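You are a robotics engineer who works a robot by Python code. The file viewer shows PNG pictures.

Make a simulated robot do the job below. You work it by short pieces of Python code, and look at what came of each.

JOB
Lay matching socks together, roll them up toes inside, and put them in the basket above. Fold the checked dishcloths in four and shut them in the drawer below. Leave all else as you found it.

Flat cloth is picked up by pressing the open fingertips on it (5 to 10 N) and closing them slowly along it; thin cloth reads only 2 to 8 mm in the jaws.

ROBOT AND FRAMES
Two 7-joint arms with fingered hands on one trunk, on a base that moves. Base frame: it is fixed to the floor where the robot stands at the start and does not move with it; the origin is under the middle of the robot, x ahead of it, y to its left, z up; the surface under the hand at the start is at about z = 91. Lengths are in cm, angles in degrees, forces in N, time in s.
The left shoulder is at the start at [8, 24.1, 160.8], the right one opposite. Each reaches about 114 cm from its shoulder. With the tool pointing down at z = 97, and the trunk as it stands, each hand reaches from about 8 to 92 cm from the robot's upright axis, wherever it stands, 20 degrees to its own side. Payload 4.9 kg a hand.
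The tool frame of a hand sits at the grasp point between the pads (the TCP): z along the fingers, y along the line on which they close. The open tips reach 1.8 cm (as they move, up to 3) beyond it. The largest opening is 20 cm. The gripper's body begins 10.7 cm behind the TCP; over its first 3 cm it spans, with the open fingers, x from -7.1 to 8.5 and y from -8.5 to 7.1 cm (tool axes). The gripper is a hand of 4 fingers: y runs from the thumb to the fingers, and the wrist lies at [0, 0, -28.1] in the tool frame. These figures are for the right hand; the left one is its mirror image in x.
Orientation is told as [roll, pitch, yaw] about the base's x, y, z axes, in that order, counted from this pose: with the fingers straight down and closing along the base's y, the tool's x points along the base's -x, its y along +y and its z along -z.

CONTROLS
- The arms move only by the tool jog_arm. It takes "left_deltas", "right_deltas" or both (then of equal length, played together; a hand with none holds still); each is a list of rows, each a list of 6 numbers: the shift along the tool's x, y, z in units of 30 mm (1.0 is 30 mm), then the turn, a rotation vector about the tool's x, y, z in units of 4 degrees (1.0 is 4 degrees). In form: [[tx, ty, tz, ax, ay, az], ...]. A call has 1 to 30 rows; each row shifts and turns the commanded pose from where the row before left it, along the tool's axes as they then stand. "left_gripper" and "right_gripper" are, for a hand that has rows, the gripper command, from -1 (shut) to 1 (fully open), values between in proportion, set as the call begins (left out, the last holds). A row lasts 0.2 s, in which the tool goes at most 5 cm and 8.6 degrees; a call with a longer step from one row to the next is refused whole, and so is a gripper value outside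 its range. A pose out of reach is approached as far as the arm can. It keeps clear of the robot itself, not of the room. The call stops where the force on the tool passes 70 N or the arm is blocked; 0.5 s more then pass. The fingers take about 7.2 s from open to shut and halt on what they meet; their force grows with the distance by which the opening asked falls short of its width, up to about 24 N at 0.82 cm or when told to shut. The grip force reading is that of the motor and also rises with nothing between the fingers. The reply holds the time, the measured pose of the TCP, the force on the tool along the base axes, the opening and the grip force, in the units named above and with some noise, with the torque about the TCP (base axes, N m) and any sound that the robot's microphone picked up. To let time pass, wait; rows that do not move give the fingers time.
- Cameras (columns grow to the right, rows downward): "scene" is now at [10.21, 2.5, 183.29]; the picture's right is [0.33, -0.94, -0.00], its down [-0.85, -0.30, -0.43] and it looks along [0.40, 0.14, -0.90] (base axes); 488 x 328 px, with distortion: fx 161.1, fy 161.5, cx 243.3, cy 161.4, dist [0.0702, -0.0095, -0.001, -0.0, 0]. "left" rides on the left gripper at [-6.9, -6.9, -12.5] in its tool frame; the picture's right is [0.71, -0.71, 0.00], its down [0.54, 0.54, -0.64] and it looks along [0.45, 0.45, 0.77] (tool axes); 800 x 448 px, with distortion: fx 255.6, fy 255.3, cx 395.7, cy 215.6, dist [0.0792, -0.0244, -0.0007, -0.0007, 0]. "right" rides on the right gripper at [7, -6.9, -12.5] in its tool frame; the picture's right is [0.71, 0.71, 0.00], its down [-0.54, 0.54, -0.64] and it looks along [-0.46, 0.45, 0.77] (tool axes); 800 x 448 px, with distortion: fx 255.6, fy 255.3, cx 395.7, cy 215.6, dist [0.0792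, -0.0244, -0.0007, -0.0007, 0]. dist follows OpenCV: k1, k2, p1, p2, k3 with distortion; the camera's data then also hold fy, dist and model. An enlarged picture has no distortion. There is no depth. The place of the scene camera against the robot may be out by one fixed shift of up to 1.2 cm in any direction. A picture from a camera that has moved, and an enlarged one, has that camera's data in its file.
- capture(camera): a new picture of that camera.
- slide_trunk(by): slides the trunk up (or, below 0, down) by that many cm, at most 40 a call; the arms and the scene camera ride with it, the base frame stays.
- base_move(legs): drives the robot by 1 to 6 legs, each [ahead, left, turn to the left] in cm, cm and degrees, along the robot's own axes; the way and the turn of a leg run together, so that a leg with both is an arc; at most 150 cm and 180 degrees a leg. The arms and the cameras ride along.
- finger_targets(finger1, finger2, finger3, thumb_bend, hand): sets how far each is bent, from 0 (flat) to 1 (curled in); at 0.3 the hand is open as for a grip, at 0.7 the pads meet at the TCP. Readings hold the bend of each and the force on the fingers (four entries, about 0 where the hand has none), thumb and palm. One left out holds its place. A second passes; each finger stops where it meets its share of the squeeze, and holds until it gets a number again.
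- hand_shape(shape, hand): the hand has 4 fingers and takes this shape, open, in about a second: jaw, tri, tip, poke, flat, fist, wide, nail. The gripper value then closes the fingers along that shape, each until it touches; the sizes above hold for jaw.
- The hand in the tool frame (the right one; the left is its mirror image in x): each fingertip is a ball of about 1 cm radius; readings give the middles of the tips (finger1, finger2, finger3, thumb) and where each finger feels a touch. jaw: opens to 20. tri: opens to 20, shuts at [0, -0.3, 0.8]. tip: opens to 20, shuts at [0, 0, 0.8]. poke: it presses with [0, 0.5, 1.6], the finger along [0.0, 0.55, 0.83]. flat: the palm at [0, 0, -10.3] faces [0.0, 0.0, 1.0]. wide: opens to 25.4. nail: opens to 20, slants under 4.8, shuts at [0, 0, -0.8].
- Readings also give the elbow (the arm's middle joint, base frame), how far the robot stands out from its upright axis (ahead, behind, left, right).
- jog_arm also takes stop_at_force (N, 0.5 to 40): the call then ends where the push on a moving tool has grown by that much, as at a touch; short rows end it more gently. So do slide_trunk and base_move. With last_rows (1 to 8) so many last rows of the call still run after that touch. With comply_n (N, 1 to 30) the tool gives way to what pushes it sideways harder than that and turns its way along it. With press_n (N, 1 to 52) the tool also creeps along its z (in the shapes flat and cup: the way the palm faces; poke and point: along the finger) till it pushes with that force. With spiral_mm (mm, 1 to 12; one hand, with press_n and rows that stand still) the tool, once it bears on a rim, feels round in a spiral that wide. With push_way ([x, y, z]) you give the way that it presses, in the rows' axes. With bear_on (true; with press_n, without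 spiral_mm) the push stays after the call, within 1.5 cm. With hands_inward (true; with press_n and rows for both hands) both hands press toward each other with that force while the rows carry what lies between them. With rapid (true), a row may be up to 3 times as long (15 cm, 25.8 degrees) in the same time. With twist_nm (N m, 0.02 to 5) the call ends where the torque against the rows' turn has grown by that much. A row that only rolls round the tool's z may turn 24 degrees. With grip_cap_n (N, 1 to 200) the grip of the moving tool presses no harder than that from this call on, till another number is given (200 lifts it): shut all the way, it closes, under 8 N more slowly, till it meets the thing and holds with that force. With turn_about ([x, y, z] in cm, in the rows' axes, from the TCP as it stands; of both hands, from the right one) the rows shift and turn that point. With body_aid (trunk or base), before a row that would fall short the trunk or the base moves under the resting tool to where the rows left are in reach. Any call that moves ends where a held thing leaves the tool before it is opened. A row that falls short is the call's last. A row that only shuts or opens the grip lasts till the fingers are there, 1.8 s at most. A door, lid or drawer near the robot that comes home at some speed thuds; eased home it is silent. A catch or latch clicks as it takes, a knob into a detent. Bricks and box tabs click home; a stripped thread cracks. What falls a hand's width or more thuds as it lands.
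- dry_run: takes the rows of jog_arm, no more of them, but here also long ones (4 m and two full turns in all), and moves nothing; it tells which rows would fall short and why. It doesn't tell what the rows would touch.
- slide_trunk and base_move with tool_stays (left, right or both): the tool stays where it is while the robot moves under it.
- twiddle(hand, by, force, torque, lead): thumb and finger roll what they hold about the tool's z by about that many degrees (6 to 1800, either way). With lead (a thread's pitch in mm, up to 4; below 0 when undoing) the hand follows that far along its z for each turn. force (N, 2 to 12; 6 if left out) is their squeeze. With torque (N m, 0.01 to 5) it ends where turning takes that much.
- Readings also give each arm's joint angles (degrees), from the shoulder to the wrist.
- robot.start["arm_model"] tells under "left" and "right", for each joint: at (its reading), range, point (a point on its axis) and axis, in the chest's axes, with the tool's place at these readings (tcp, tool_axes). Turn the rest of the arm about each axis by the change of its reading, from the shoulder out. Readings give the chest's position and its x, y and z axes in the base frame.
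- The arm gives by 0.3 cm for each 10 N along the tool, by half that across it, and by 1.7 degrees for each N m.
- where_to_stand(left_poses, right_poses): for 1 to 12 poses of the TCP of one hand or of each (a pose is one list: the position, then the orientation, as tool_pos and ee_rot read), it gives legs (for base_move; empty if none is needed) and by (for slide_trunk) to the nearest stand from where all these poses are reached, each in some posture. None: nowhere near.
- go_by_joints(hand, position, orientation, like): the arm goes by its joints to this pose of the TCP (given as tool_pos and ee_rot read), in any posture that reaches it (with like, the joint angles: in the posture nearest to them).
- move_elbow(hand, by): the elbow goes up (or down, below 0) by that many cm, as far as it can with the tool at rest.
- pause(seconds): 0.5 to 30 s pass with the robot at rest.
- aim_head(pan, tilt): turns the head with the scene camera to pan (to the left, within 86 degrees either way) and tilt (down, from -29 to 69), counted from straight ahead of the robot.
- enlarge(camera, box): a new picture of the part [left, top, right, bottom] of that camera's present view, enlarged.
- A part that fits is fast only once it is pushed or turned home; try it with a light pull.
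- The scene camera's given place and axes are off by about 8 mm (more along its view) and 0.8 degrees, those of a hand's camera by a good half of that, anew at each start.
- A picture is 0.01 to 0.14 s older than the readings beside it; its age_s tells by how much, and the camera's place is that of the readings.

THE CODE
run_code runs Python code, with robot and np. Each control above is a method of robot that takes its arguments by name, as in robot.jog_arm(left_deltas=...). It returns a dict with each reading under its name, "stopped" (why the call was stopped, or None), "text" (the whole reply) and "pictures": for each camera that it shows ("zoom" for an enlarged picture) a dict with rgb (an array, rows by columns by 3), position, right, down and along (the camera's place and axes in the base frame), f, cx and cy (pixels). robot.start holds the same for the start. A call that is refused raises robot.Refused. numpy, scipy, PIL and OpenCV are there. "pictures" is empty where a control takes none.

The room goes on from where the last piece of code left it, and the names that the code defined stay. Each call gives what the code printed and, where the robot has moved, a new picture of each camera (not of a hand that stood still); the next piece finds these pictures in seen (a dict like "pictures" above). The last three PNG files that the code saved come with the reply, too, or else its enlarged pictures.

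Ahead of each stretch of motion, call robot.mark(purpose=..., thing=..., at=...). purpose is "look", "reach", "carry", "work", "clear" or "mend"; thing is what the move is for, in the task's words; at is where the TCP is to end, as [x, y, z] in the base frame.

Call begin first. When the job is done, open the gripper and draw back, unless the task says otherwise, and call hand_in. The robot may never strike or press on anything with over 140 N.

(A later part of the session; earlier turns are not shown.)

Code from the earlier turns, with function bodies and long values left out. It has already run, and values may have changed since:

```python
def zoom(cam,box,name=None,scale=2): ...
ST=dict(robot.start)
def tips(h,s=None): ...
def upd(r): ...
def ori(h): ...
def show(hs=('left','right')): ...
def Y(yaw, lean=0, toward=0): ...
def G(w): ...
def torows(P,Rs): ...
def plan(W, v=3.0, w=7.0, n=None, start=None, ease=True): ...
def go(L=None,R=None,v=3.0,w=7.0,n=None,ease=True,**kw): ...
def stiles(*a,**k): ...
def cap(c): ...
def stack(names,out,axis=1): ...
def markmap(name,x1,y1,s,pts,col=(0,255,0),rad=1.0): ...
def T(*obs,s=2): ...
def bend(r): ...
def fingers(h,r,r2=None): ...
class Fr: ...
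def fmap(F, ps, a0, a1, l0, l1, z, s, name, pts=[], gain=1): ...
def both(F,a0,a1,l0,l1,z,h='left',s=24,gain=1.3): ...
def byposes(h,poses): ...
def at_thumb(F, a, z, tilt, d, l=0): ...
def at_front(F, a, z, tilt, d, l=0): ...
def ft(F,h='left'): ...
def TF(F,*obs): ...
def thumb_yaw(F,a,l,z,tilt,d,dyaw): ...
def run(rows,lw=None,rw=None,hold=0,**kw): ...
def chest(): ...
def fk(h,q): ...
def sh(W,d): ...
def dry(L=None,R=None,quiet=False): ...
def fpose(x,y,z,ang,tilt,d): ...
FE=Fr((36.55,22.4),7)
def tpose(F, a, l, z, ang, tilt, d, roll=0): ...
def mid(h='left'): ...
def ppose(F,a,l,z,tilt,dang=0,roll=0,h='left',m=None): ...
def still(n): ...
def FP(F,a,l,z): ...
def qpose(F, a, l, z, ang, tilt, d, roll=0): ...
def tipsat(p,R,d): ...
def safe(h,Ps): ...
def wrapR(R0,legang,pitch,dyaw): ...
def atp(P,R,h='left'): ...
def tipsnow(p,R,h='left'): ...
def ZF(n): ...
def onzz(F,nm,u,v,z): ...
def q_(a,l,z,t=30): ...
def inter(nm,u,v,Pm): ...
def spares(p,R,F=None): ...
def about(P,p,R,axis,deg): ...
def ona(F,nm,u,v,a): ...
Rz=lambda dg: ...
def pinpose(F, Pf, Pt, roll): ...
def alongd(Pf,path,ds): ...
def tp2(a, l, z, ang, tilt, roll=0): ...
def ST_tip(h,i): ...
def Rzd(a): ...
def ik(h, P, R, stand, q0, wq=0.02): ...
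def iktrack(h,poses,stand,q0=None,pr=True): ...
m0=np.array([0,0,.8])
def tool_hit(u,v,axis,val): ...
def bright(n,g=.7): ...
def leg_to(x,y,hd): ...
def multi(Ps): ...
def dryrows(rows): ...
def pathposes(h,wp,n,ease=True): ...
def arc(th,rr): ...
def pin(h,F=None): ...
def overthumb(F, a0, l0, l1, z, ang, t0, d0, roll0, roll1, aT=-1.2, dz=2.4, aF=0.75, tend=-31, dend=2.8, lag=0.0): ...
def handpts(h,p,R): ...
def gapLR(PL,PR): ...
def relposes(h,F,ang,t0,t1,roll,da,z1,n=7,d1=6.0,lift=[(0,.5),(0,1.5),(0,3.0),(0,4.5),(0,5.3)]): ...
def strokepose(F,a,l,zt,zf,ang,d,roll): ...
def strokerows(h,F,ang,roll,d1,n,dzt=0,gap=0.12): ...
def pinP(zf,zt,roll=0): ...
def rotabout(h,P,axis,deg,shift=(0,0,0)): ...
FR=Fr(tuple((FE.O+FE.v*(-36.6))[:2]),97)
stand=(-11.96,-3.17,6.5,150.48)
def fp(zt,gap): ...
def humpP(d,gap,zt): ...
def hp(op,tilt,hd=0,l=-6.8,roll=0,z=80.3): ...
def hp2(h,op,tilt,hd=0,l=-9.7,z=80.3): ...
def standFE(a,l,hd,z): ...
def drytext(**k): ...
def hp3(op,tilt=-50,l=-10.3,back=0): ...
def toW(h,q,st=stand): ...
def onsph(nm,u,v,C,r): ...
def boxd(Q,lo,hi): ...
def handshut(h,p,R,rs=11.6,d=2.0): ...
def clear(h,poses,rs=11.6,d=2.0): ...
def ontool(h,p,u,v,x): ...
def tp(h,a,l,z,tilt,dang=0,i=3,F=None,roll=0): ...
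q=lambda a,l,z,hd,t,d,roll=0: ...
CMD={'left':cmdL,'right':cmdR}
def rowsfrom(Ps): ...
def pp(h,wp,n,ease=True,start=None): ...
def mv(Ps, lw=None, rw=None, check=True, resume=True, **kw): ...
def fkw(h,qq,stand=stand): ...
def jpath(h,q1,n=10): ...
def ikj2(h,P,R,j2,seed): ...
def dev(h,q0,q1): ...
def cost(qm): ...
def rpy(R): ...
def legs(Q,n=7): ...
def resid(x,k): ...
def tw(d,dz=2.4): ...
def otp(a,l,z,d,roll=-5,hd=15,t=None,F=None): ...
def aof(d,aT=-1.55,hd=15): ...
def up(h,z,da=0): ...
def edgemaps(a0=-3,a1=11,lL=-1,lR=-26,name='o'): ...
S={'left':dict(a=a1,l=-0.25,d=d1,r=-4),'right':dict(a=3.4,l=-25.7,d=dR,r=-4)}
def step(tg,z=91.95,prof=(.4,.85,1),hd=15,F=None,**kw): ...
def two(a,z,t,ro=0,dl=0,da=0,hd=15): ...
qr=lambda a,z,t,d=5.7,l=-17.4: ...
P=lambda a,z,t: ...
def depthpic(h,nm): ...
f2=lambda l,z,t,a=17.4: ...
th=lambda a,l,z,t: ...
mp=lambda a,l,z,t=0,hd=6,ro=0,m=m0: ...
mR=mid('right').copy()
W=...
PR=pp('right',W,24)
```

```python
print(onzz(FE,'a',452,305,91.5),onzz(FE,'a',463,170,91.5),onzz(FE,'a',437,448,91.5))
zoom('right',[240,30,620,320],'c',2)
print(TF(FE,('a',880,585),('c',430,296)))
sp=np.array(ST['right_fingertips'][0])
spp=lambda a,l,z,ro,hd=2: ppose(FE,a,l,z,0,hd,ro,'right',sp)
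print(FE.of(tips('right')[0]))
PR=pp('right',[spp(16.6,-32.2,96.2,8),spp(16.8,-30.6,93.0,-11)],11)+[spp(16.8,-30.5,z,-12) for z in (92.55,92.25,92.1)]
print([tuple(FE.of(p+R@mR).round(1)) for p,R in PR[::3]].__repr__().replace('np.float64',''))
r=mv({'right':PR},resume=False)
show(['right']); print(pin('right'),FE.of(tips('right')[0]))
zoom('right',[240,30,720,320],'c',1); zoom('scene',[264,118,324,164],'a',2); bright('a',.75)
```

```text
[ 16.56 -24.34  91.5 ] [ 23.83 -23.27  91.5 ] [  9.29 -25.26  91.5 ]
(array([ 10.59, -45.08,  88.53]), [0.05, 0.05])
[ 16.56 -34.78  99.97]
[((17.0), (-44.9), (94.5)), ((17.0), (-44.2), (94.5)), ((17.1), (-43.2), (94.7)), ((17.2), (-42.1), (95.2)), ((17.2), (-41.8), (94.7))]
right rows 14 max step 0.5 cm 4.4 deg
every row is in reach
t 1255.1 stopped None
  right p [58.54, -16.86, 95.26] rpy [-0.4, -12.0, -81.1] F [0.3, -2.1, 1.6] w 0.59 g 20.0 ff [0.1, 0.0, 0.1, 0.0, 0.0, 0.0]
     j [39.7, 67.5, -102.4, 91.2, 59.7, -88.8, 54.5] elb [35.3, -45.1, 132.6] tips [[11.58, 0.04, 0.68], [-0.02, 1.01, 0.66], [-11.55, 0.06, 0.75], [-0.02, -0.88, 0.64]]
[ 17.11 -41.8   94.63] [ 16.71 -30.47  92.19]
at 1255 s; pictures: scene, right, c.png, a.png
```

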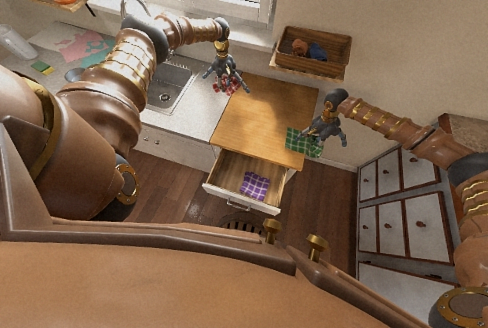

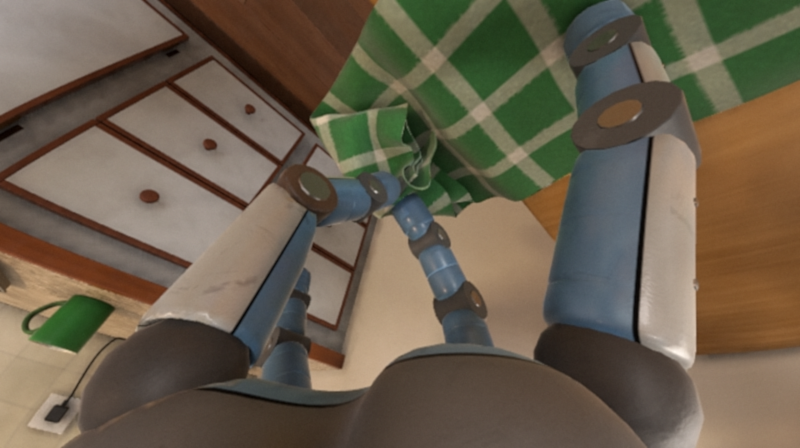

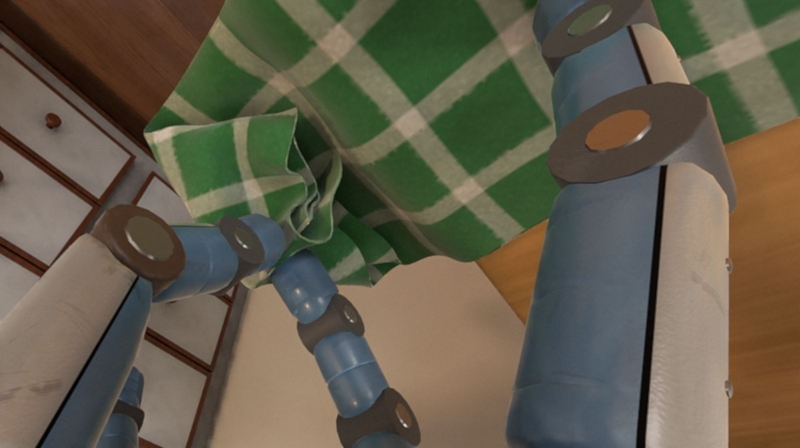

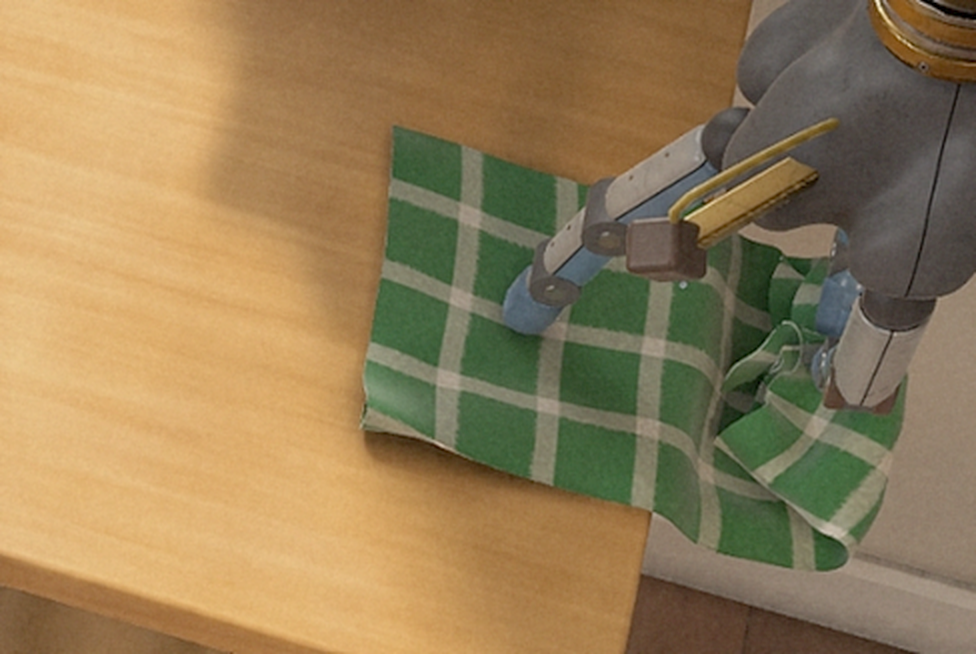

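```python
r=mv({'right':[spp(16.8,-30.5,91.88,-12)]*3},check=False,resume=False)
print(ST['right_wrist_force'],FE.of(tips('right')[0]))
if ST['right_wrist_force'][2]>3.5:
    r=upd(robot.finger_targets(finger2=.62,thumb_bend=.62,hand='right'))
show(['right']); print(pin('right'),FE.of(tips('right')[0]))
zoom('right',[200,0,720,320],'c',1); zoom('scene',[264,118,324,164],'a',2); bright('a',.75)
```

```text
right rows 3 max step 0.2 cm 0.0 deg
[0.8, -1.8, 4.8] [ 16.68 -30.45  92.11]
t 1257.4 stopped None
  right p [58.52, -16.86, 95.1] rpy [-0.4, -11.6, -81.1] F [0.9, -2.0, 4.9] w 10.45 g 0.2 ff [0.0, 0.0, 0.0, 0.0, 0.0, 0.0]
     j [40.0, 67.3, -102.3, 91.1, 59.8, -88.5, 54.3] elb [35.1, -45.2, 132.4] tips [[11.58, 0.04, 0.68], [-0.03, 2.3, 0.67], [-11.55, 0.06, 0.75], [0.01, -2.91, 0.82]]
[ 16.72 -41.81  94.37] [ 16.69 -30.44  92.11]
at 1258 s; pictures: scene, right, c.png, a.png
```

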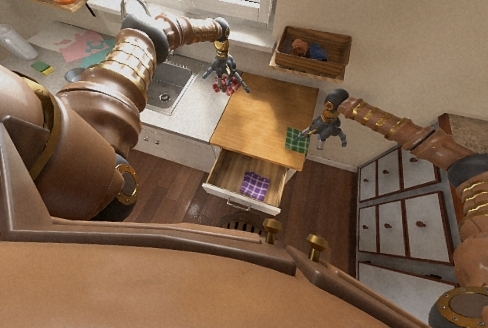

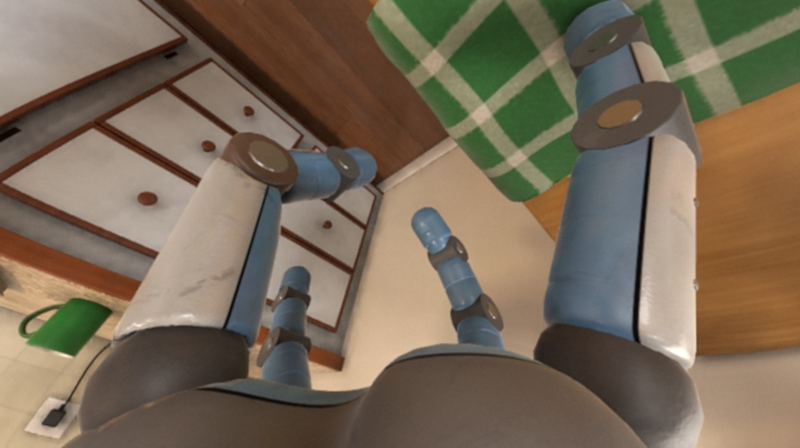

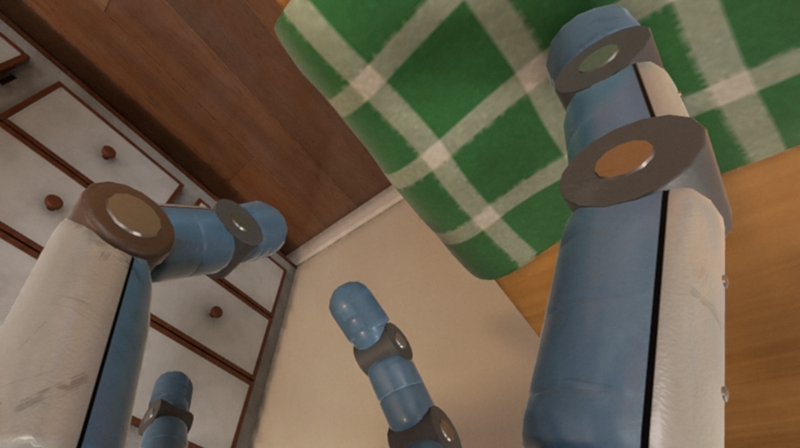

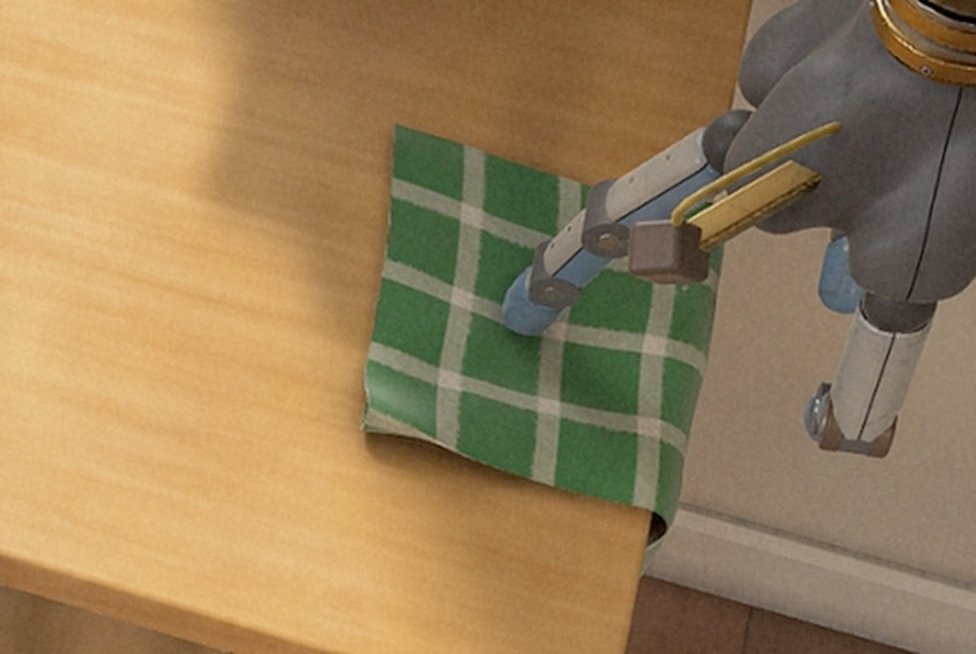

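```python
PR=pp('right',[spp(16.8,-12.7,91.9,-16)],14)
robot.mark(purpose='mend',thing='green checked dishcloth: draw the strip back onto the table',at=[float(x) for x in PR[-1][0]])
r=mv({'right':PR},resume=False)
show(['right']); print(FE.of(tips('right')[0]))
both(FE,4,30,-42,-2,91.5,'right',18,1.3)
zoom('right',[150,0,600,320],'c',1); zoom('scene',[254,114,314,164],'a',2); bright('a',.75)
```

```text
right rows 14 max step 1.6 cm 0.4 deg
every row is in reach
t 1261.1 stopped None
  right p [56.42, 1.13, 95.89] rpy [0.0, -15.8, -81.1] F [-0.1, -2.6, 3.5] w 10.32 g 0.1 ff [0.0, 0.1, 0.0, 0.0, 0.1, 0.0]
     j [16.7, 66.4, -97.1, 80.6, 60.6, -94.0, 65.4] elb [39.7, -29.2, 132.2] tips [[11.38, 0.01, 0.66], [0.02, 2.97, 0.83], [-11.55, 0.06, 0.75], [0.01, -2.91, 0.82]]
[ 16.78 -12.77  92.16]
at 1261 s; pictures: scene, right, o.png, c.png, a.png
```

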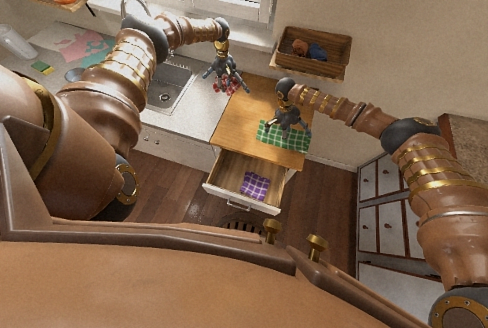

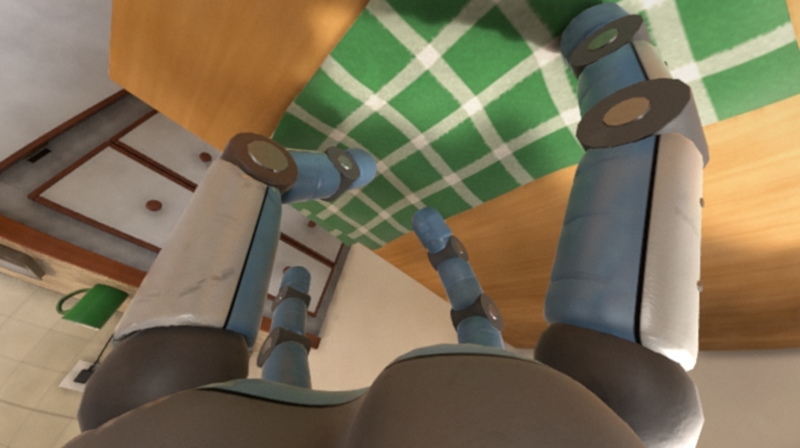

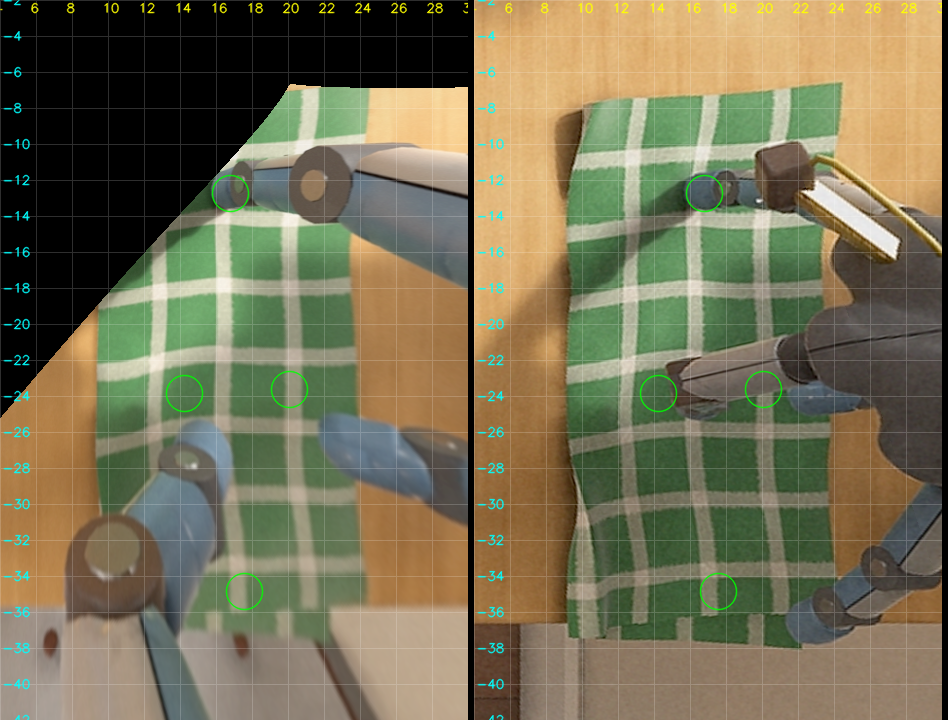

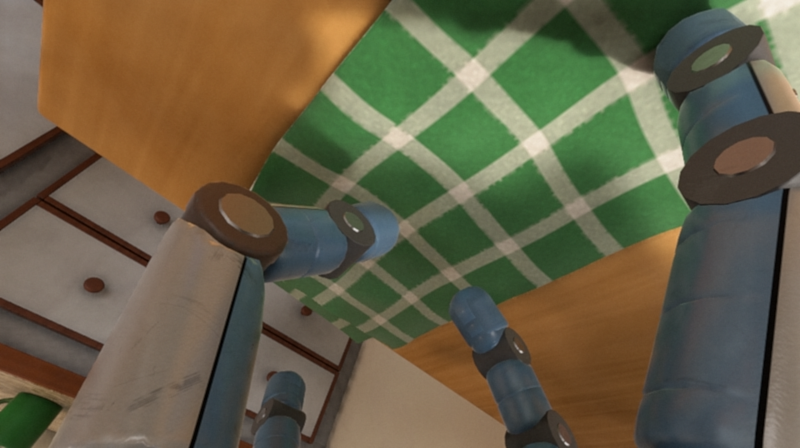

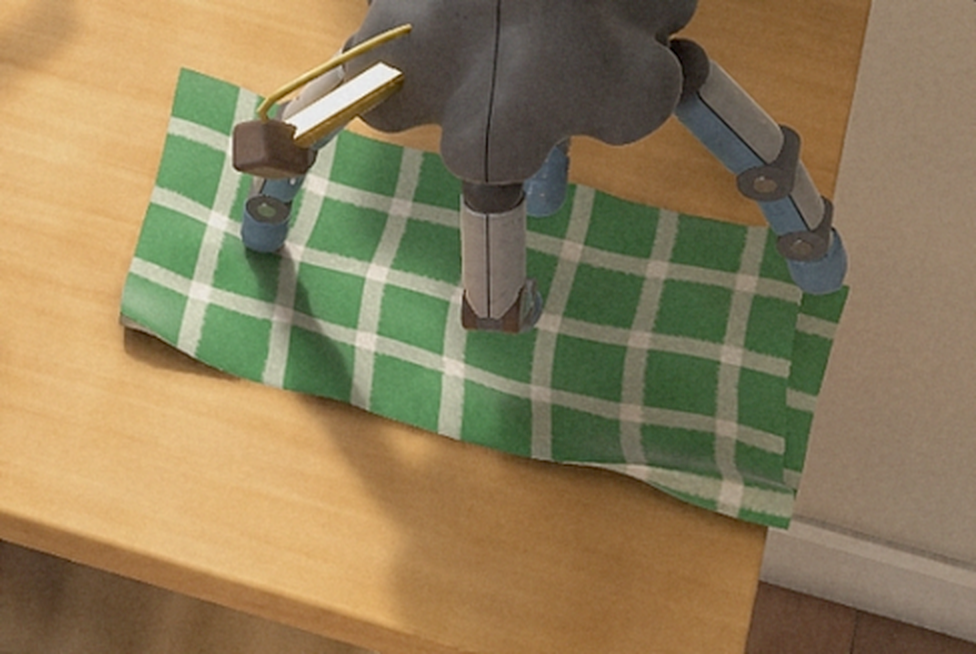

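```python
PR=[spp(16.8,-12.3,91.9,-16),spp(16.8,-11.8,91.9,-16),spp(16.8,-11.8,92.3,-16),spp(16.8,-11.9,93.3,-15),spp(16.8,-12.3,94.6,-13)]
r=mv({'right':PR},check=False)
HR=qpose(FR,4.3,-17.0,94.2,97,-22,6.3)
PR=pp('right',[ppose(FE,17,-29,96.6,-8,45,-4,'right',m0),HR],18)
print([round(float(min((p+R@np.array([s*14.6,0,-1.3]))[2] for s in (1,-1))),1) for p,R in PR])
robot.mark(purpose='reach',thing='green checked dishcloth, end of the strip',at=[float(x) for x in HR[0]])
r=mv({'right':PR},rw=4.4)
show(['right']); ft(FR,'right')
fmap(FR,cap('right'),-4,14,-27,-8,91.5,34,'o',tips('right'),1.3)
zoom('right',[290,100,510,280],'c',1)
```

```text
right rows 5 max step 1.1 cm 2.0 deg
[95.9, 96.1, 96.3, 96.7, 97.0, 97.2, 97.4, 97.6, 97.7, 97.8, 97.7, 97.4, 97.0, 96.5, 95.8, 95.3, 95.1, 95.0]
right rows 18 max step 1.1 cm 6.5 deg
every row is in reach
t 1267.3 stopped None
  right p [57.69, -10.91, 93.75] rpy [22.0, 0.1, 7.2] F [1.8, 0.1, 1.9] w 4.43 g 0.0 ff [0.1, 0.1, 0.0, 0.0, 0.0, 0.0]
     j [48.9, 67.4, -105.9, 89.3, 84.2, -59.9, -50.9] elb [31.6, -50.7, 132.4] tips [[14.6, -0.03, -1.33], [-0.05, 3.22, 0.79], [-14.56, 0.03, -1.14], [0.03, -3.08, 0.81]]
front,rear: [array([  4.24, -16.96,  94.22]), array([ -1.59, -16.9 ,  91.85])]
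at 1267 s; pictures: scene, right, o.png, c.png
```

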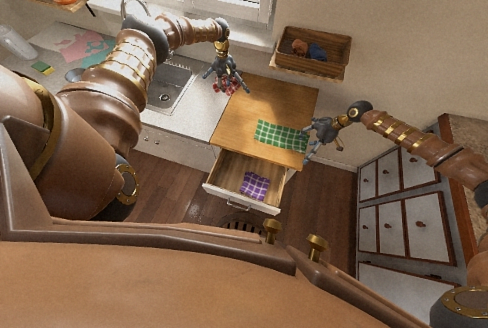

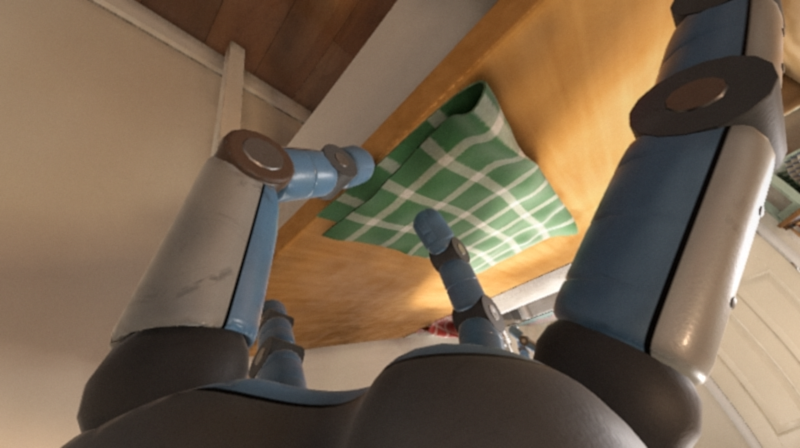

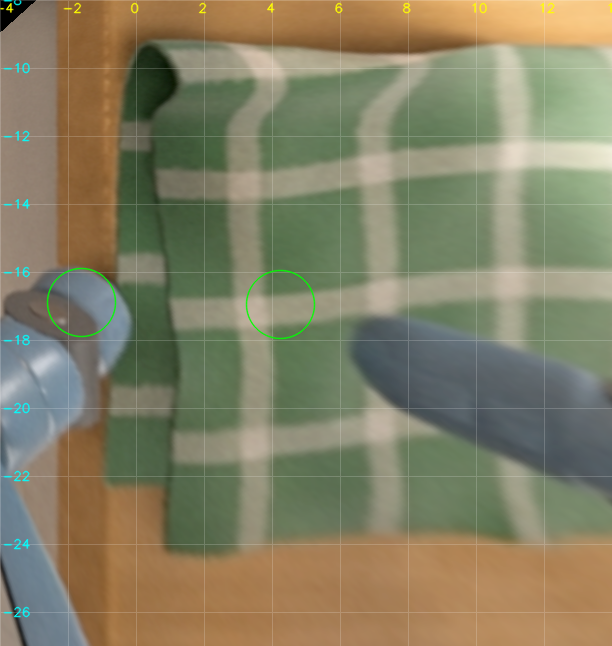

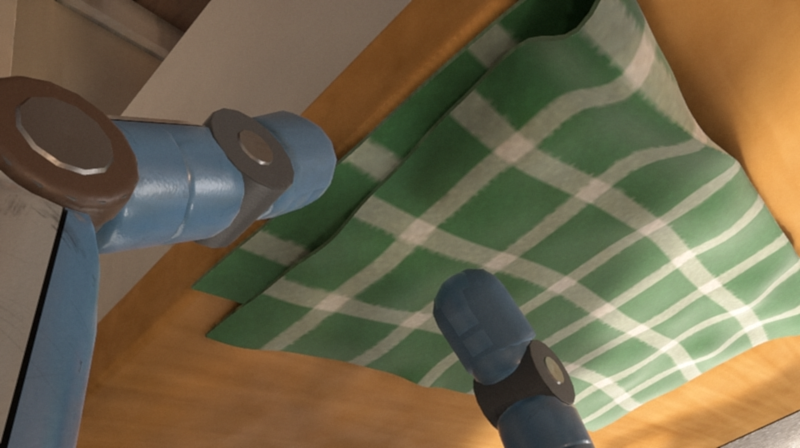

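```python
PR=[qpose(FR,a,l,z,97,-22.4,6.3) for a,l,z in [(4.1,-16.7,93.7),(4.05,-16.4,93.1),(4.1,-16.3,92.6),(4.15,-16.3,92.25),(4.2,-16.3,92.05),(4.2,-16.3,92.02)]]
r=mv({'right':PR},check=False,resume=False)
print(ST['right_wrist_force']); ft(FR,'right')
zoom('right',[290,100,510,280],'b',1)
S['right']=dict(a=4.2,l=-16.3,d=6.3,r=0)
if not r['bad']: r=step({'right':(2.15,-16.3,4.7,0)},z=91.9,hd=0,F=FR,prof=(.25,.55,.85,1),resume=False)
fmap(FR,cap('right'),-4,14,-27,-8,91.5,34,'o',tips('right'),1.3)
zoom('right',[290,100,510,280],'c',1)
```

```text
right rows 6 max step 0.7 cm 0.4 deg
[0.9, -1.4, 4.4]
front,rear: [array([  4.1 , -16.26,  92.15]), array([ -1.61, -16.21,  89.84])]
right rows 4 max step 0.4 cm 2.8 deg
right [2.4, 0.3, 6.2] g 15.3 2.38 -2.26 [0.1, 0.1, 0.1, 0.1, 0.1, 0.0] front,rear: [array([  1.98, -16.26,  92.25]), array([ -1.93, -16.3 ,  89.76])]
at 1270 s; pictures: scene, right, b.png, o.png, c.png
```

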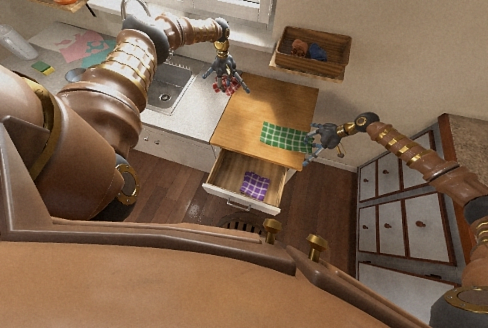

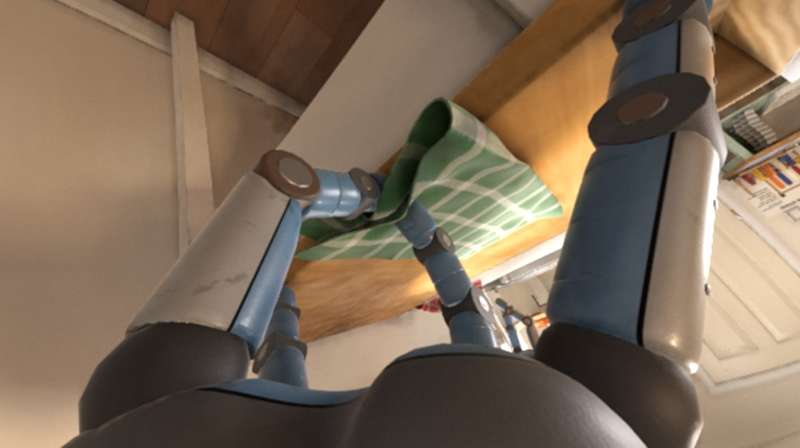

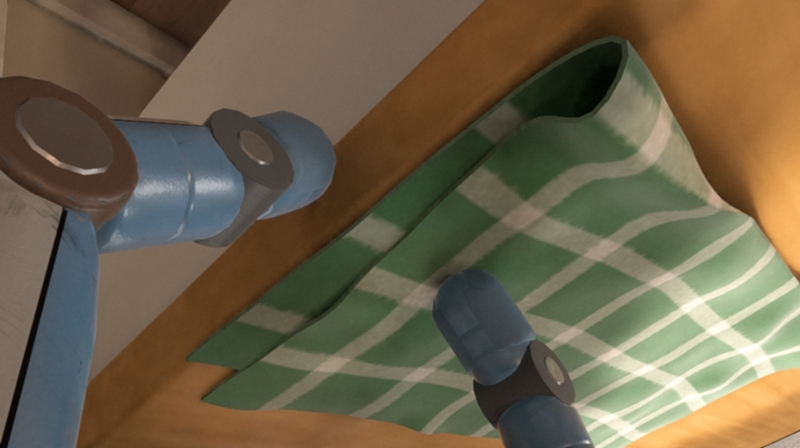

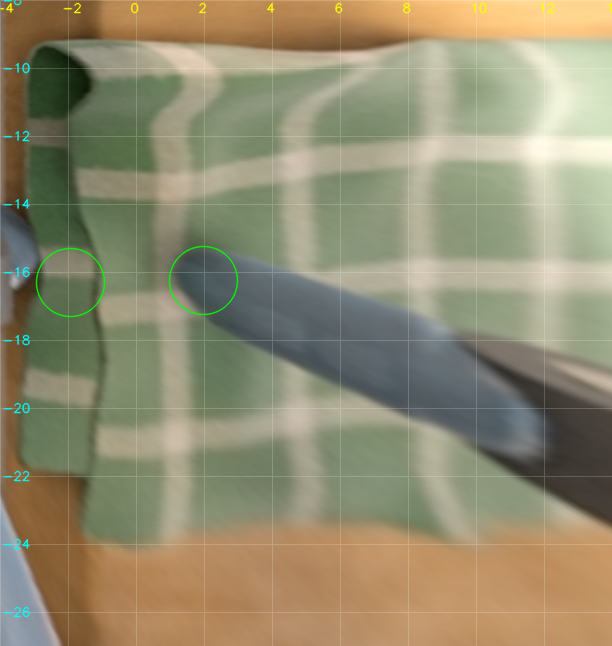

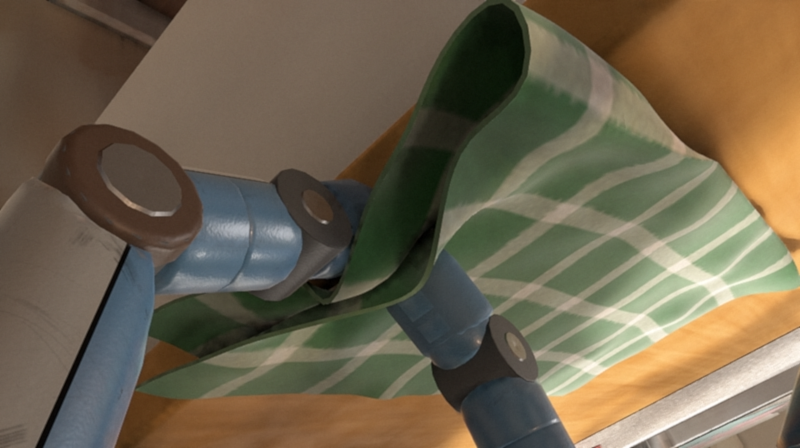

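```python
P=lambda a,z,t: ppose(FR,a,-16.3,z,t,0,0,'right',m0)
print(FR.of(CMD['right'][0]+CMD['right'][1]@m0))
PR=[P(0.0,91.0,-31),P(-0.2,91.35,-31),P(-0.35,91.7,-31),P(-0.4,92.0,-31),P(-0.4,92.3,-30),P(-0.4,92.5,-30)]+[P(-0.4,92.5,-30)]*2
robot.mark(purpose='reach',thing='green checked dishcloth: pinch the end of the strip',at=[float(x) for x in PR[-1][0]])
r=mv({'right':PR},rw=0,grip_cap_n=20,check=False,resume=False)
show(['right']); ft(FR,'right')
depthpic('right','c')
both(FE,2,32,-42,0,91.6,'right',14,1.3)
```

```text
[  0.13 -16.3   90.7 ]
right rows 8 max step 0.4 cm 1.0 deg
t 1272.6 stopped None
  right p [57.25, -12.78, 93.23] rpy [30.0, -0.1, 7.0] F [0.8, -0.8, -0.3] w 1.61 g 20.3 ff [0.1, 0.1, 0.1, 0.1, 0.0, 0.1]
     j [54.6, 63.5, -104.4, 87.6, 90.0, -58.6, -61.5] elb [28.2, -52.8, 129.7] tips [[11.75, -0.01, 0.43], [-0.01, 0.82, 0.31], [-11.78, 0.04, 0.48], [-0.06, -1.0, 0.35]]
front,rear: [array([  0.02, -16.27,  93.37]), array([ -1.53, -16.32,  92.43])]
at 1273 s; pictures: scene, right, c.png, o.png
```

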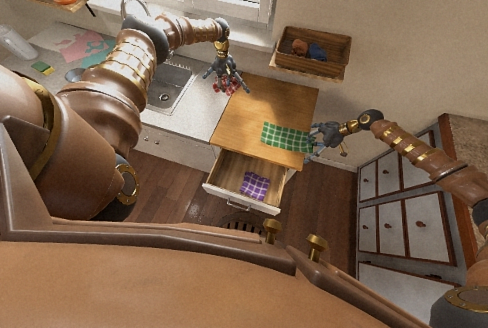

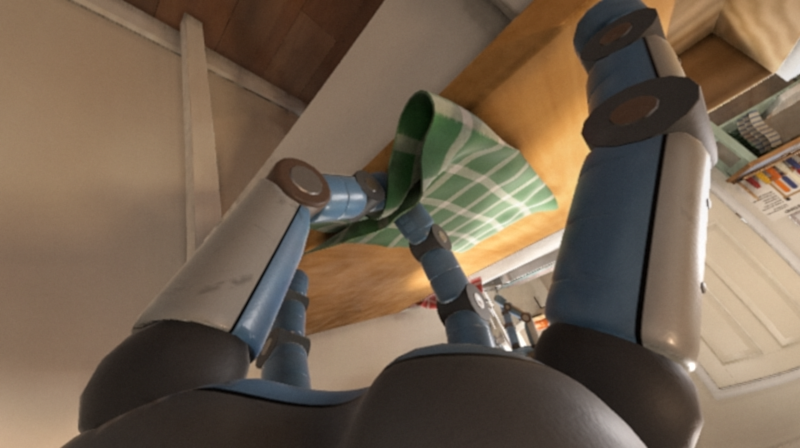

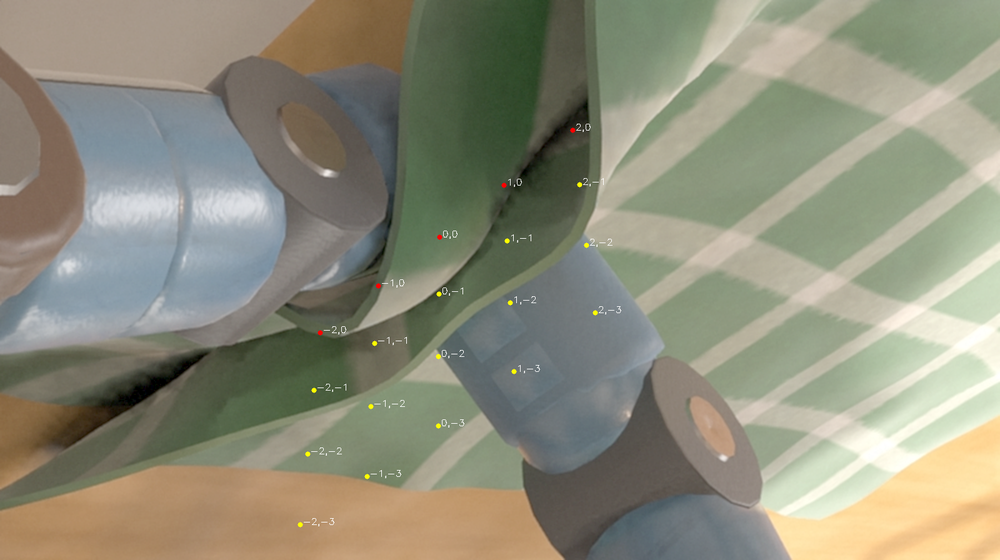

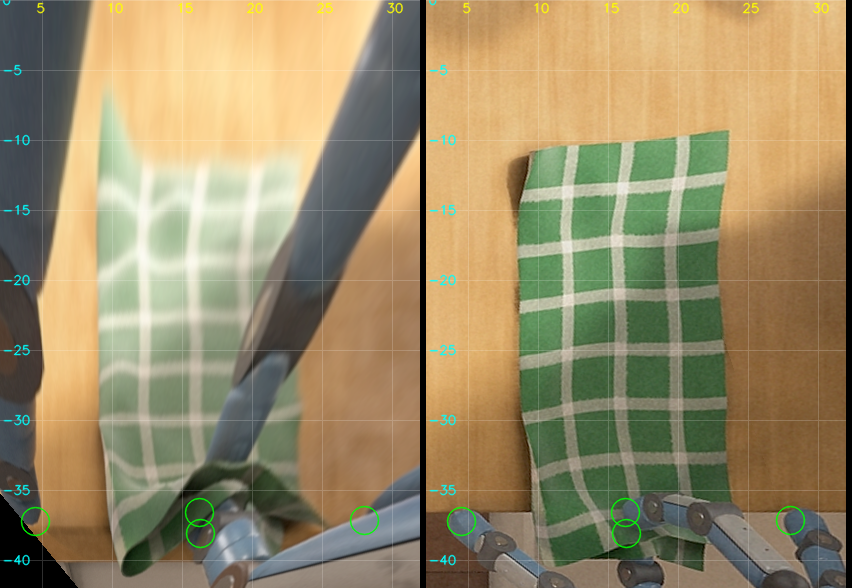

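```python
mR=mid('right').copy()
f2=lambda l,z,t,a=16.3,hd=0: ppose(FR,l+36.6,-a,z,t,hd,0,'right',mR)
W=[f2(-36,94.7,-27),f2(-31,99.8,-14),f2(-24.6,104.0,6,16.2),f2(-20,101.8,22,16.1),f2(-16.6,98.3,31,16.0)]
PR=pp('right',W,23)
robot.mark(purpose='work',thing='fold the green checked dishcloth in four',at=[float(x) for x in f2(-13.6,94,33,16)[0]])
r=mv({'right':PR},resume=False)
show(['right']); print(pin('right'))
both(FE,4,30,-30,-4,91.8,'right',20,1.3)
zoom('right',[250,60,560,290],'c',2); zoom('scene',[258,116,294,148],'a',2); bright('a',.75)
```

```text
right rows 23 max step 1.7 cm 3.8 deg
every row is in reach
t 1277.7 stopped None
  right p [54.41, 8.19, 98.55] rpy [-31.0, 0.1, 6.9] F [-0.4, -0.8, 0.7] w 1.58 g 19.6 ff [0.0, 0.0, 0.0, 0.0, 0.0, 0.0]
     j [-4.9, 78.9, -112.4, 65.2, 79.6, -94.7, -16.2] elb [40.8, -13.7, 140.5] tips [[11.55, -0.01, 0.69], [-0.01, 0.82, 0.31], [-11.52, 0.02, 0.6], [0.0, -1.04, 0.47]]
[ 16.   -16.58  98.27]
at 1278 s; pictures: scene, right, o.png, c.png, a.png
```

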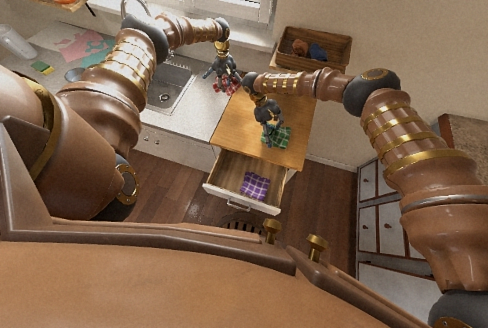

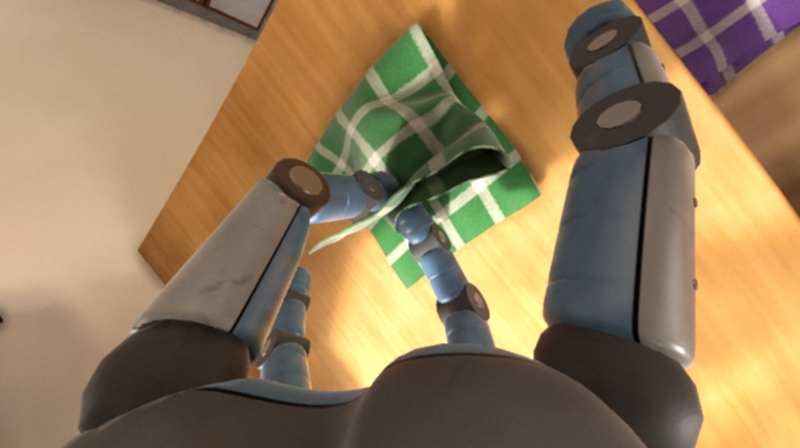

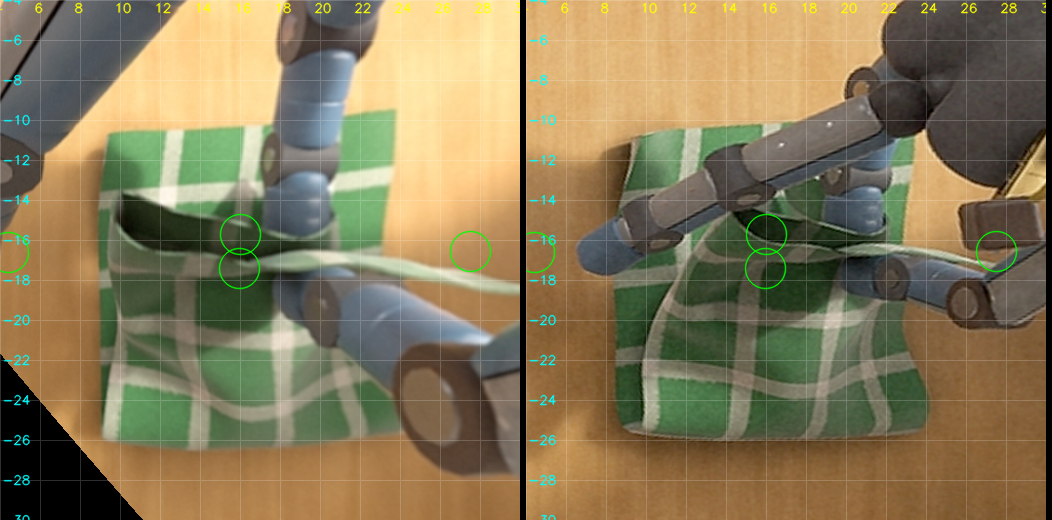

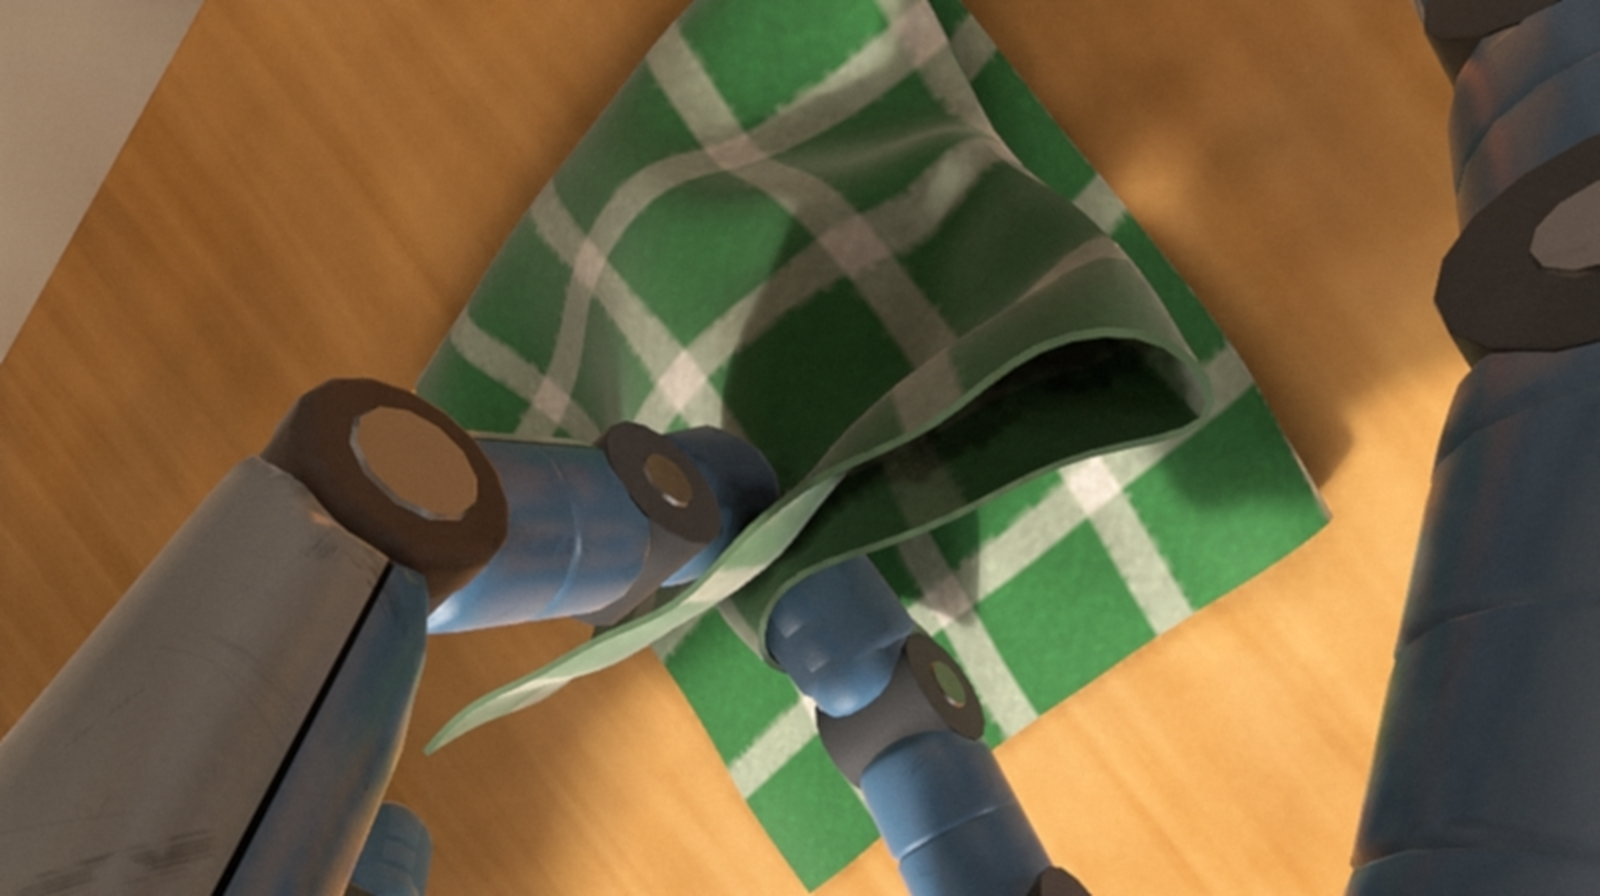

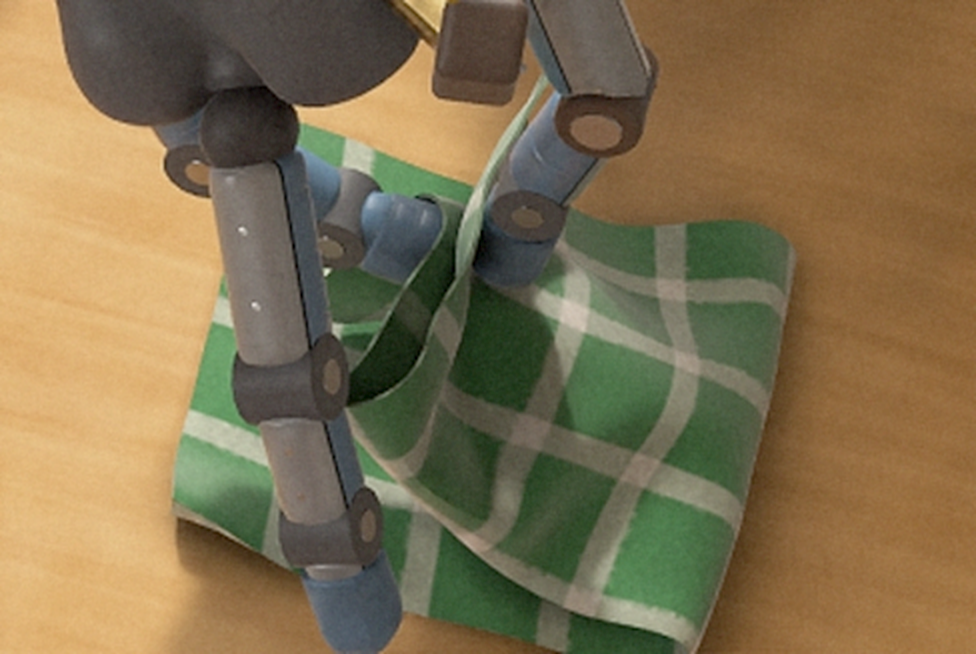

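```python
zoom('scene',[262,122,280,138],'a',2); bright('a',.65)
zoom('right',[375,170,485,265],'c',2); bright('c',.65)
```

```text
at 1278 s; pictures: a.png, c.png
```

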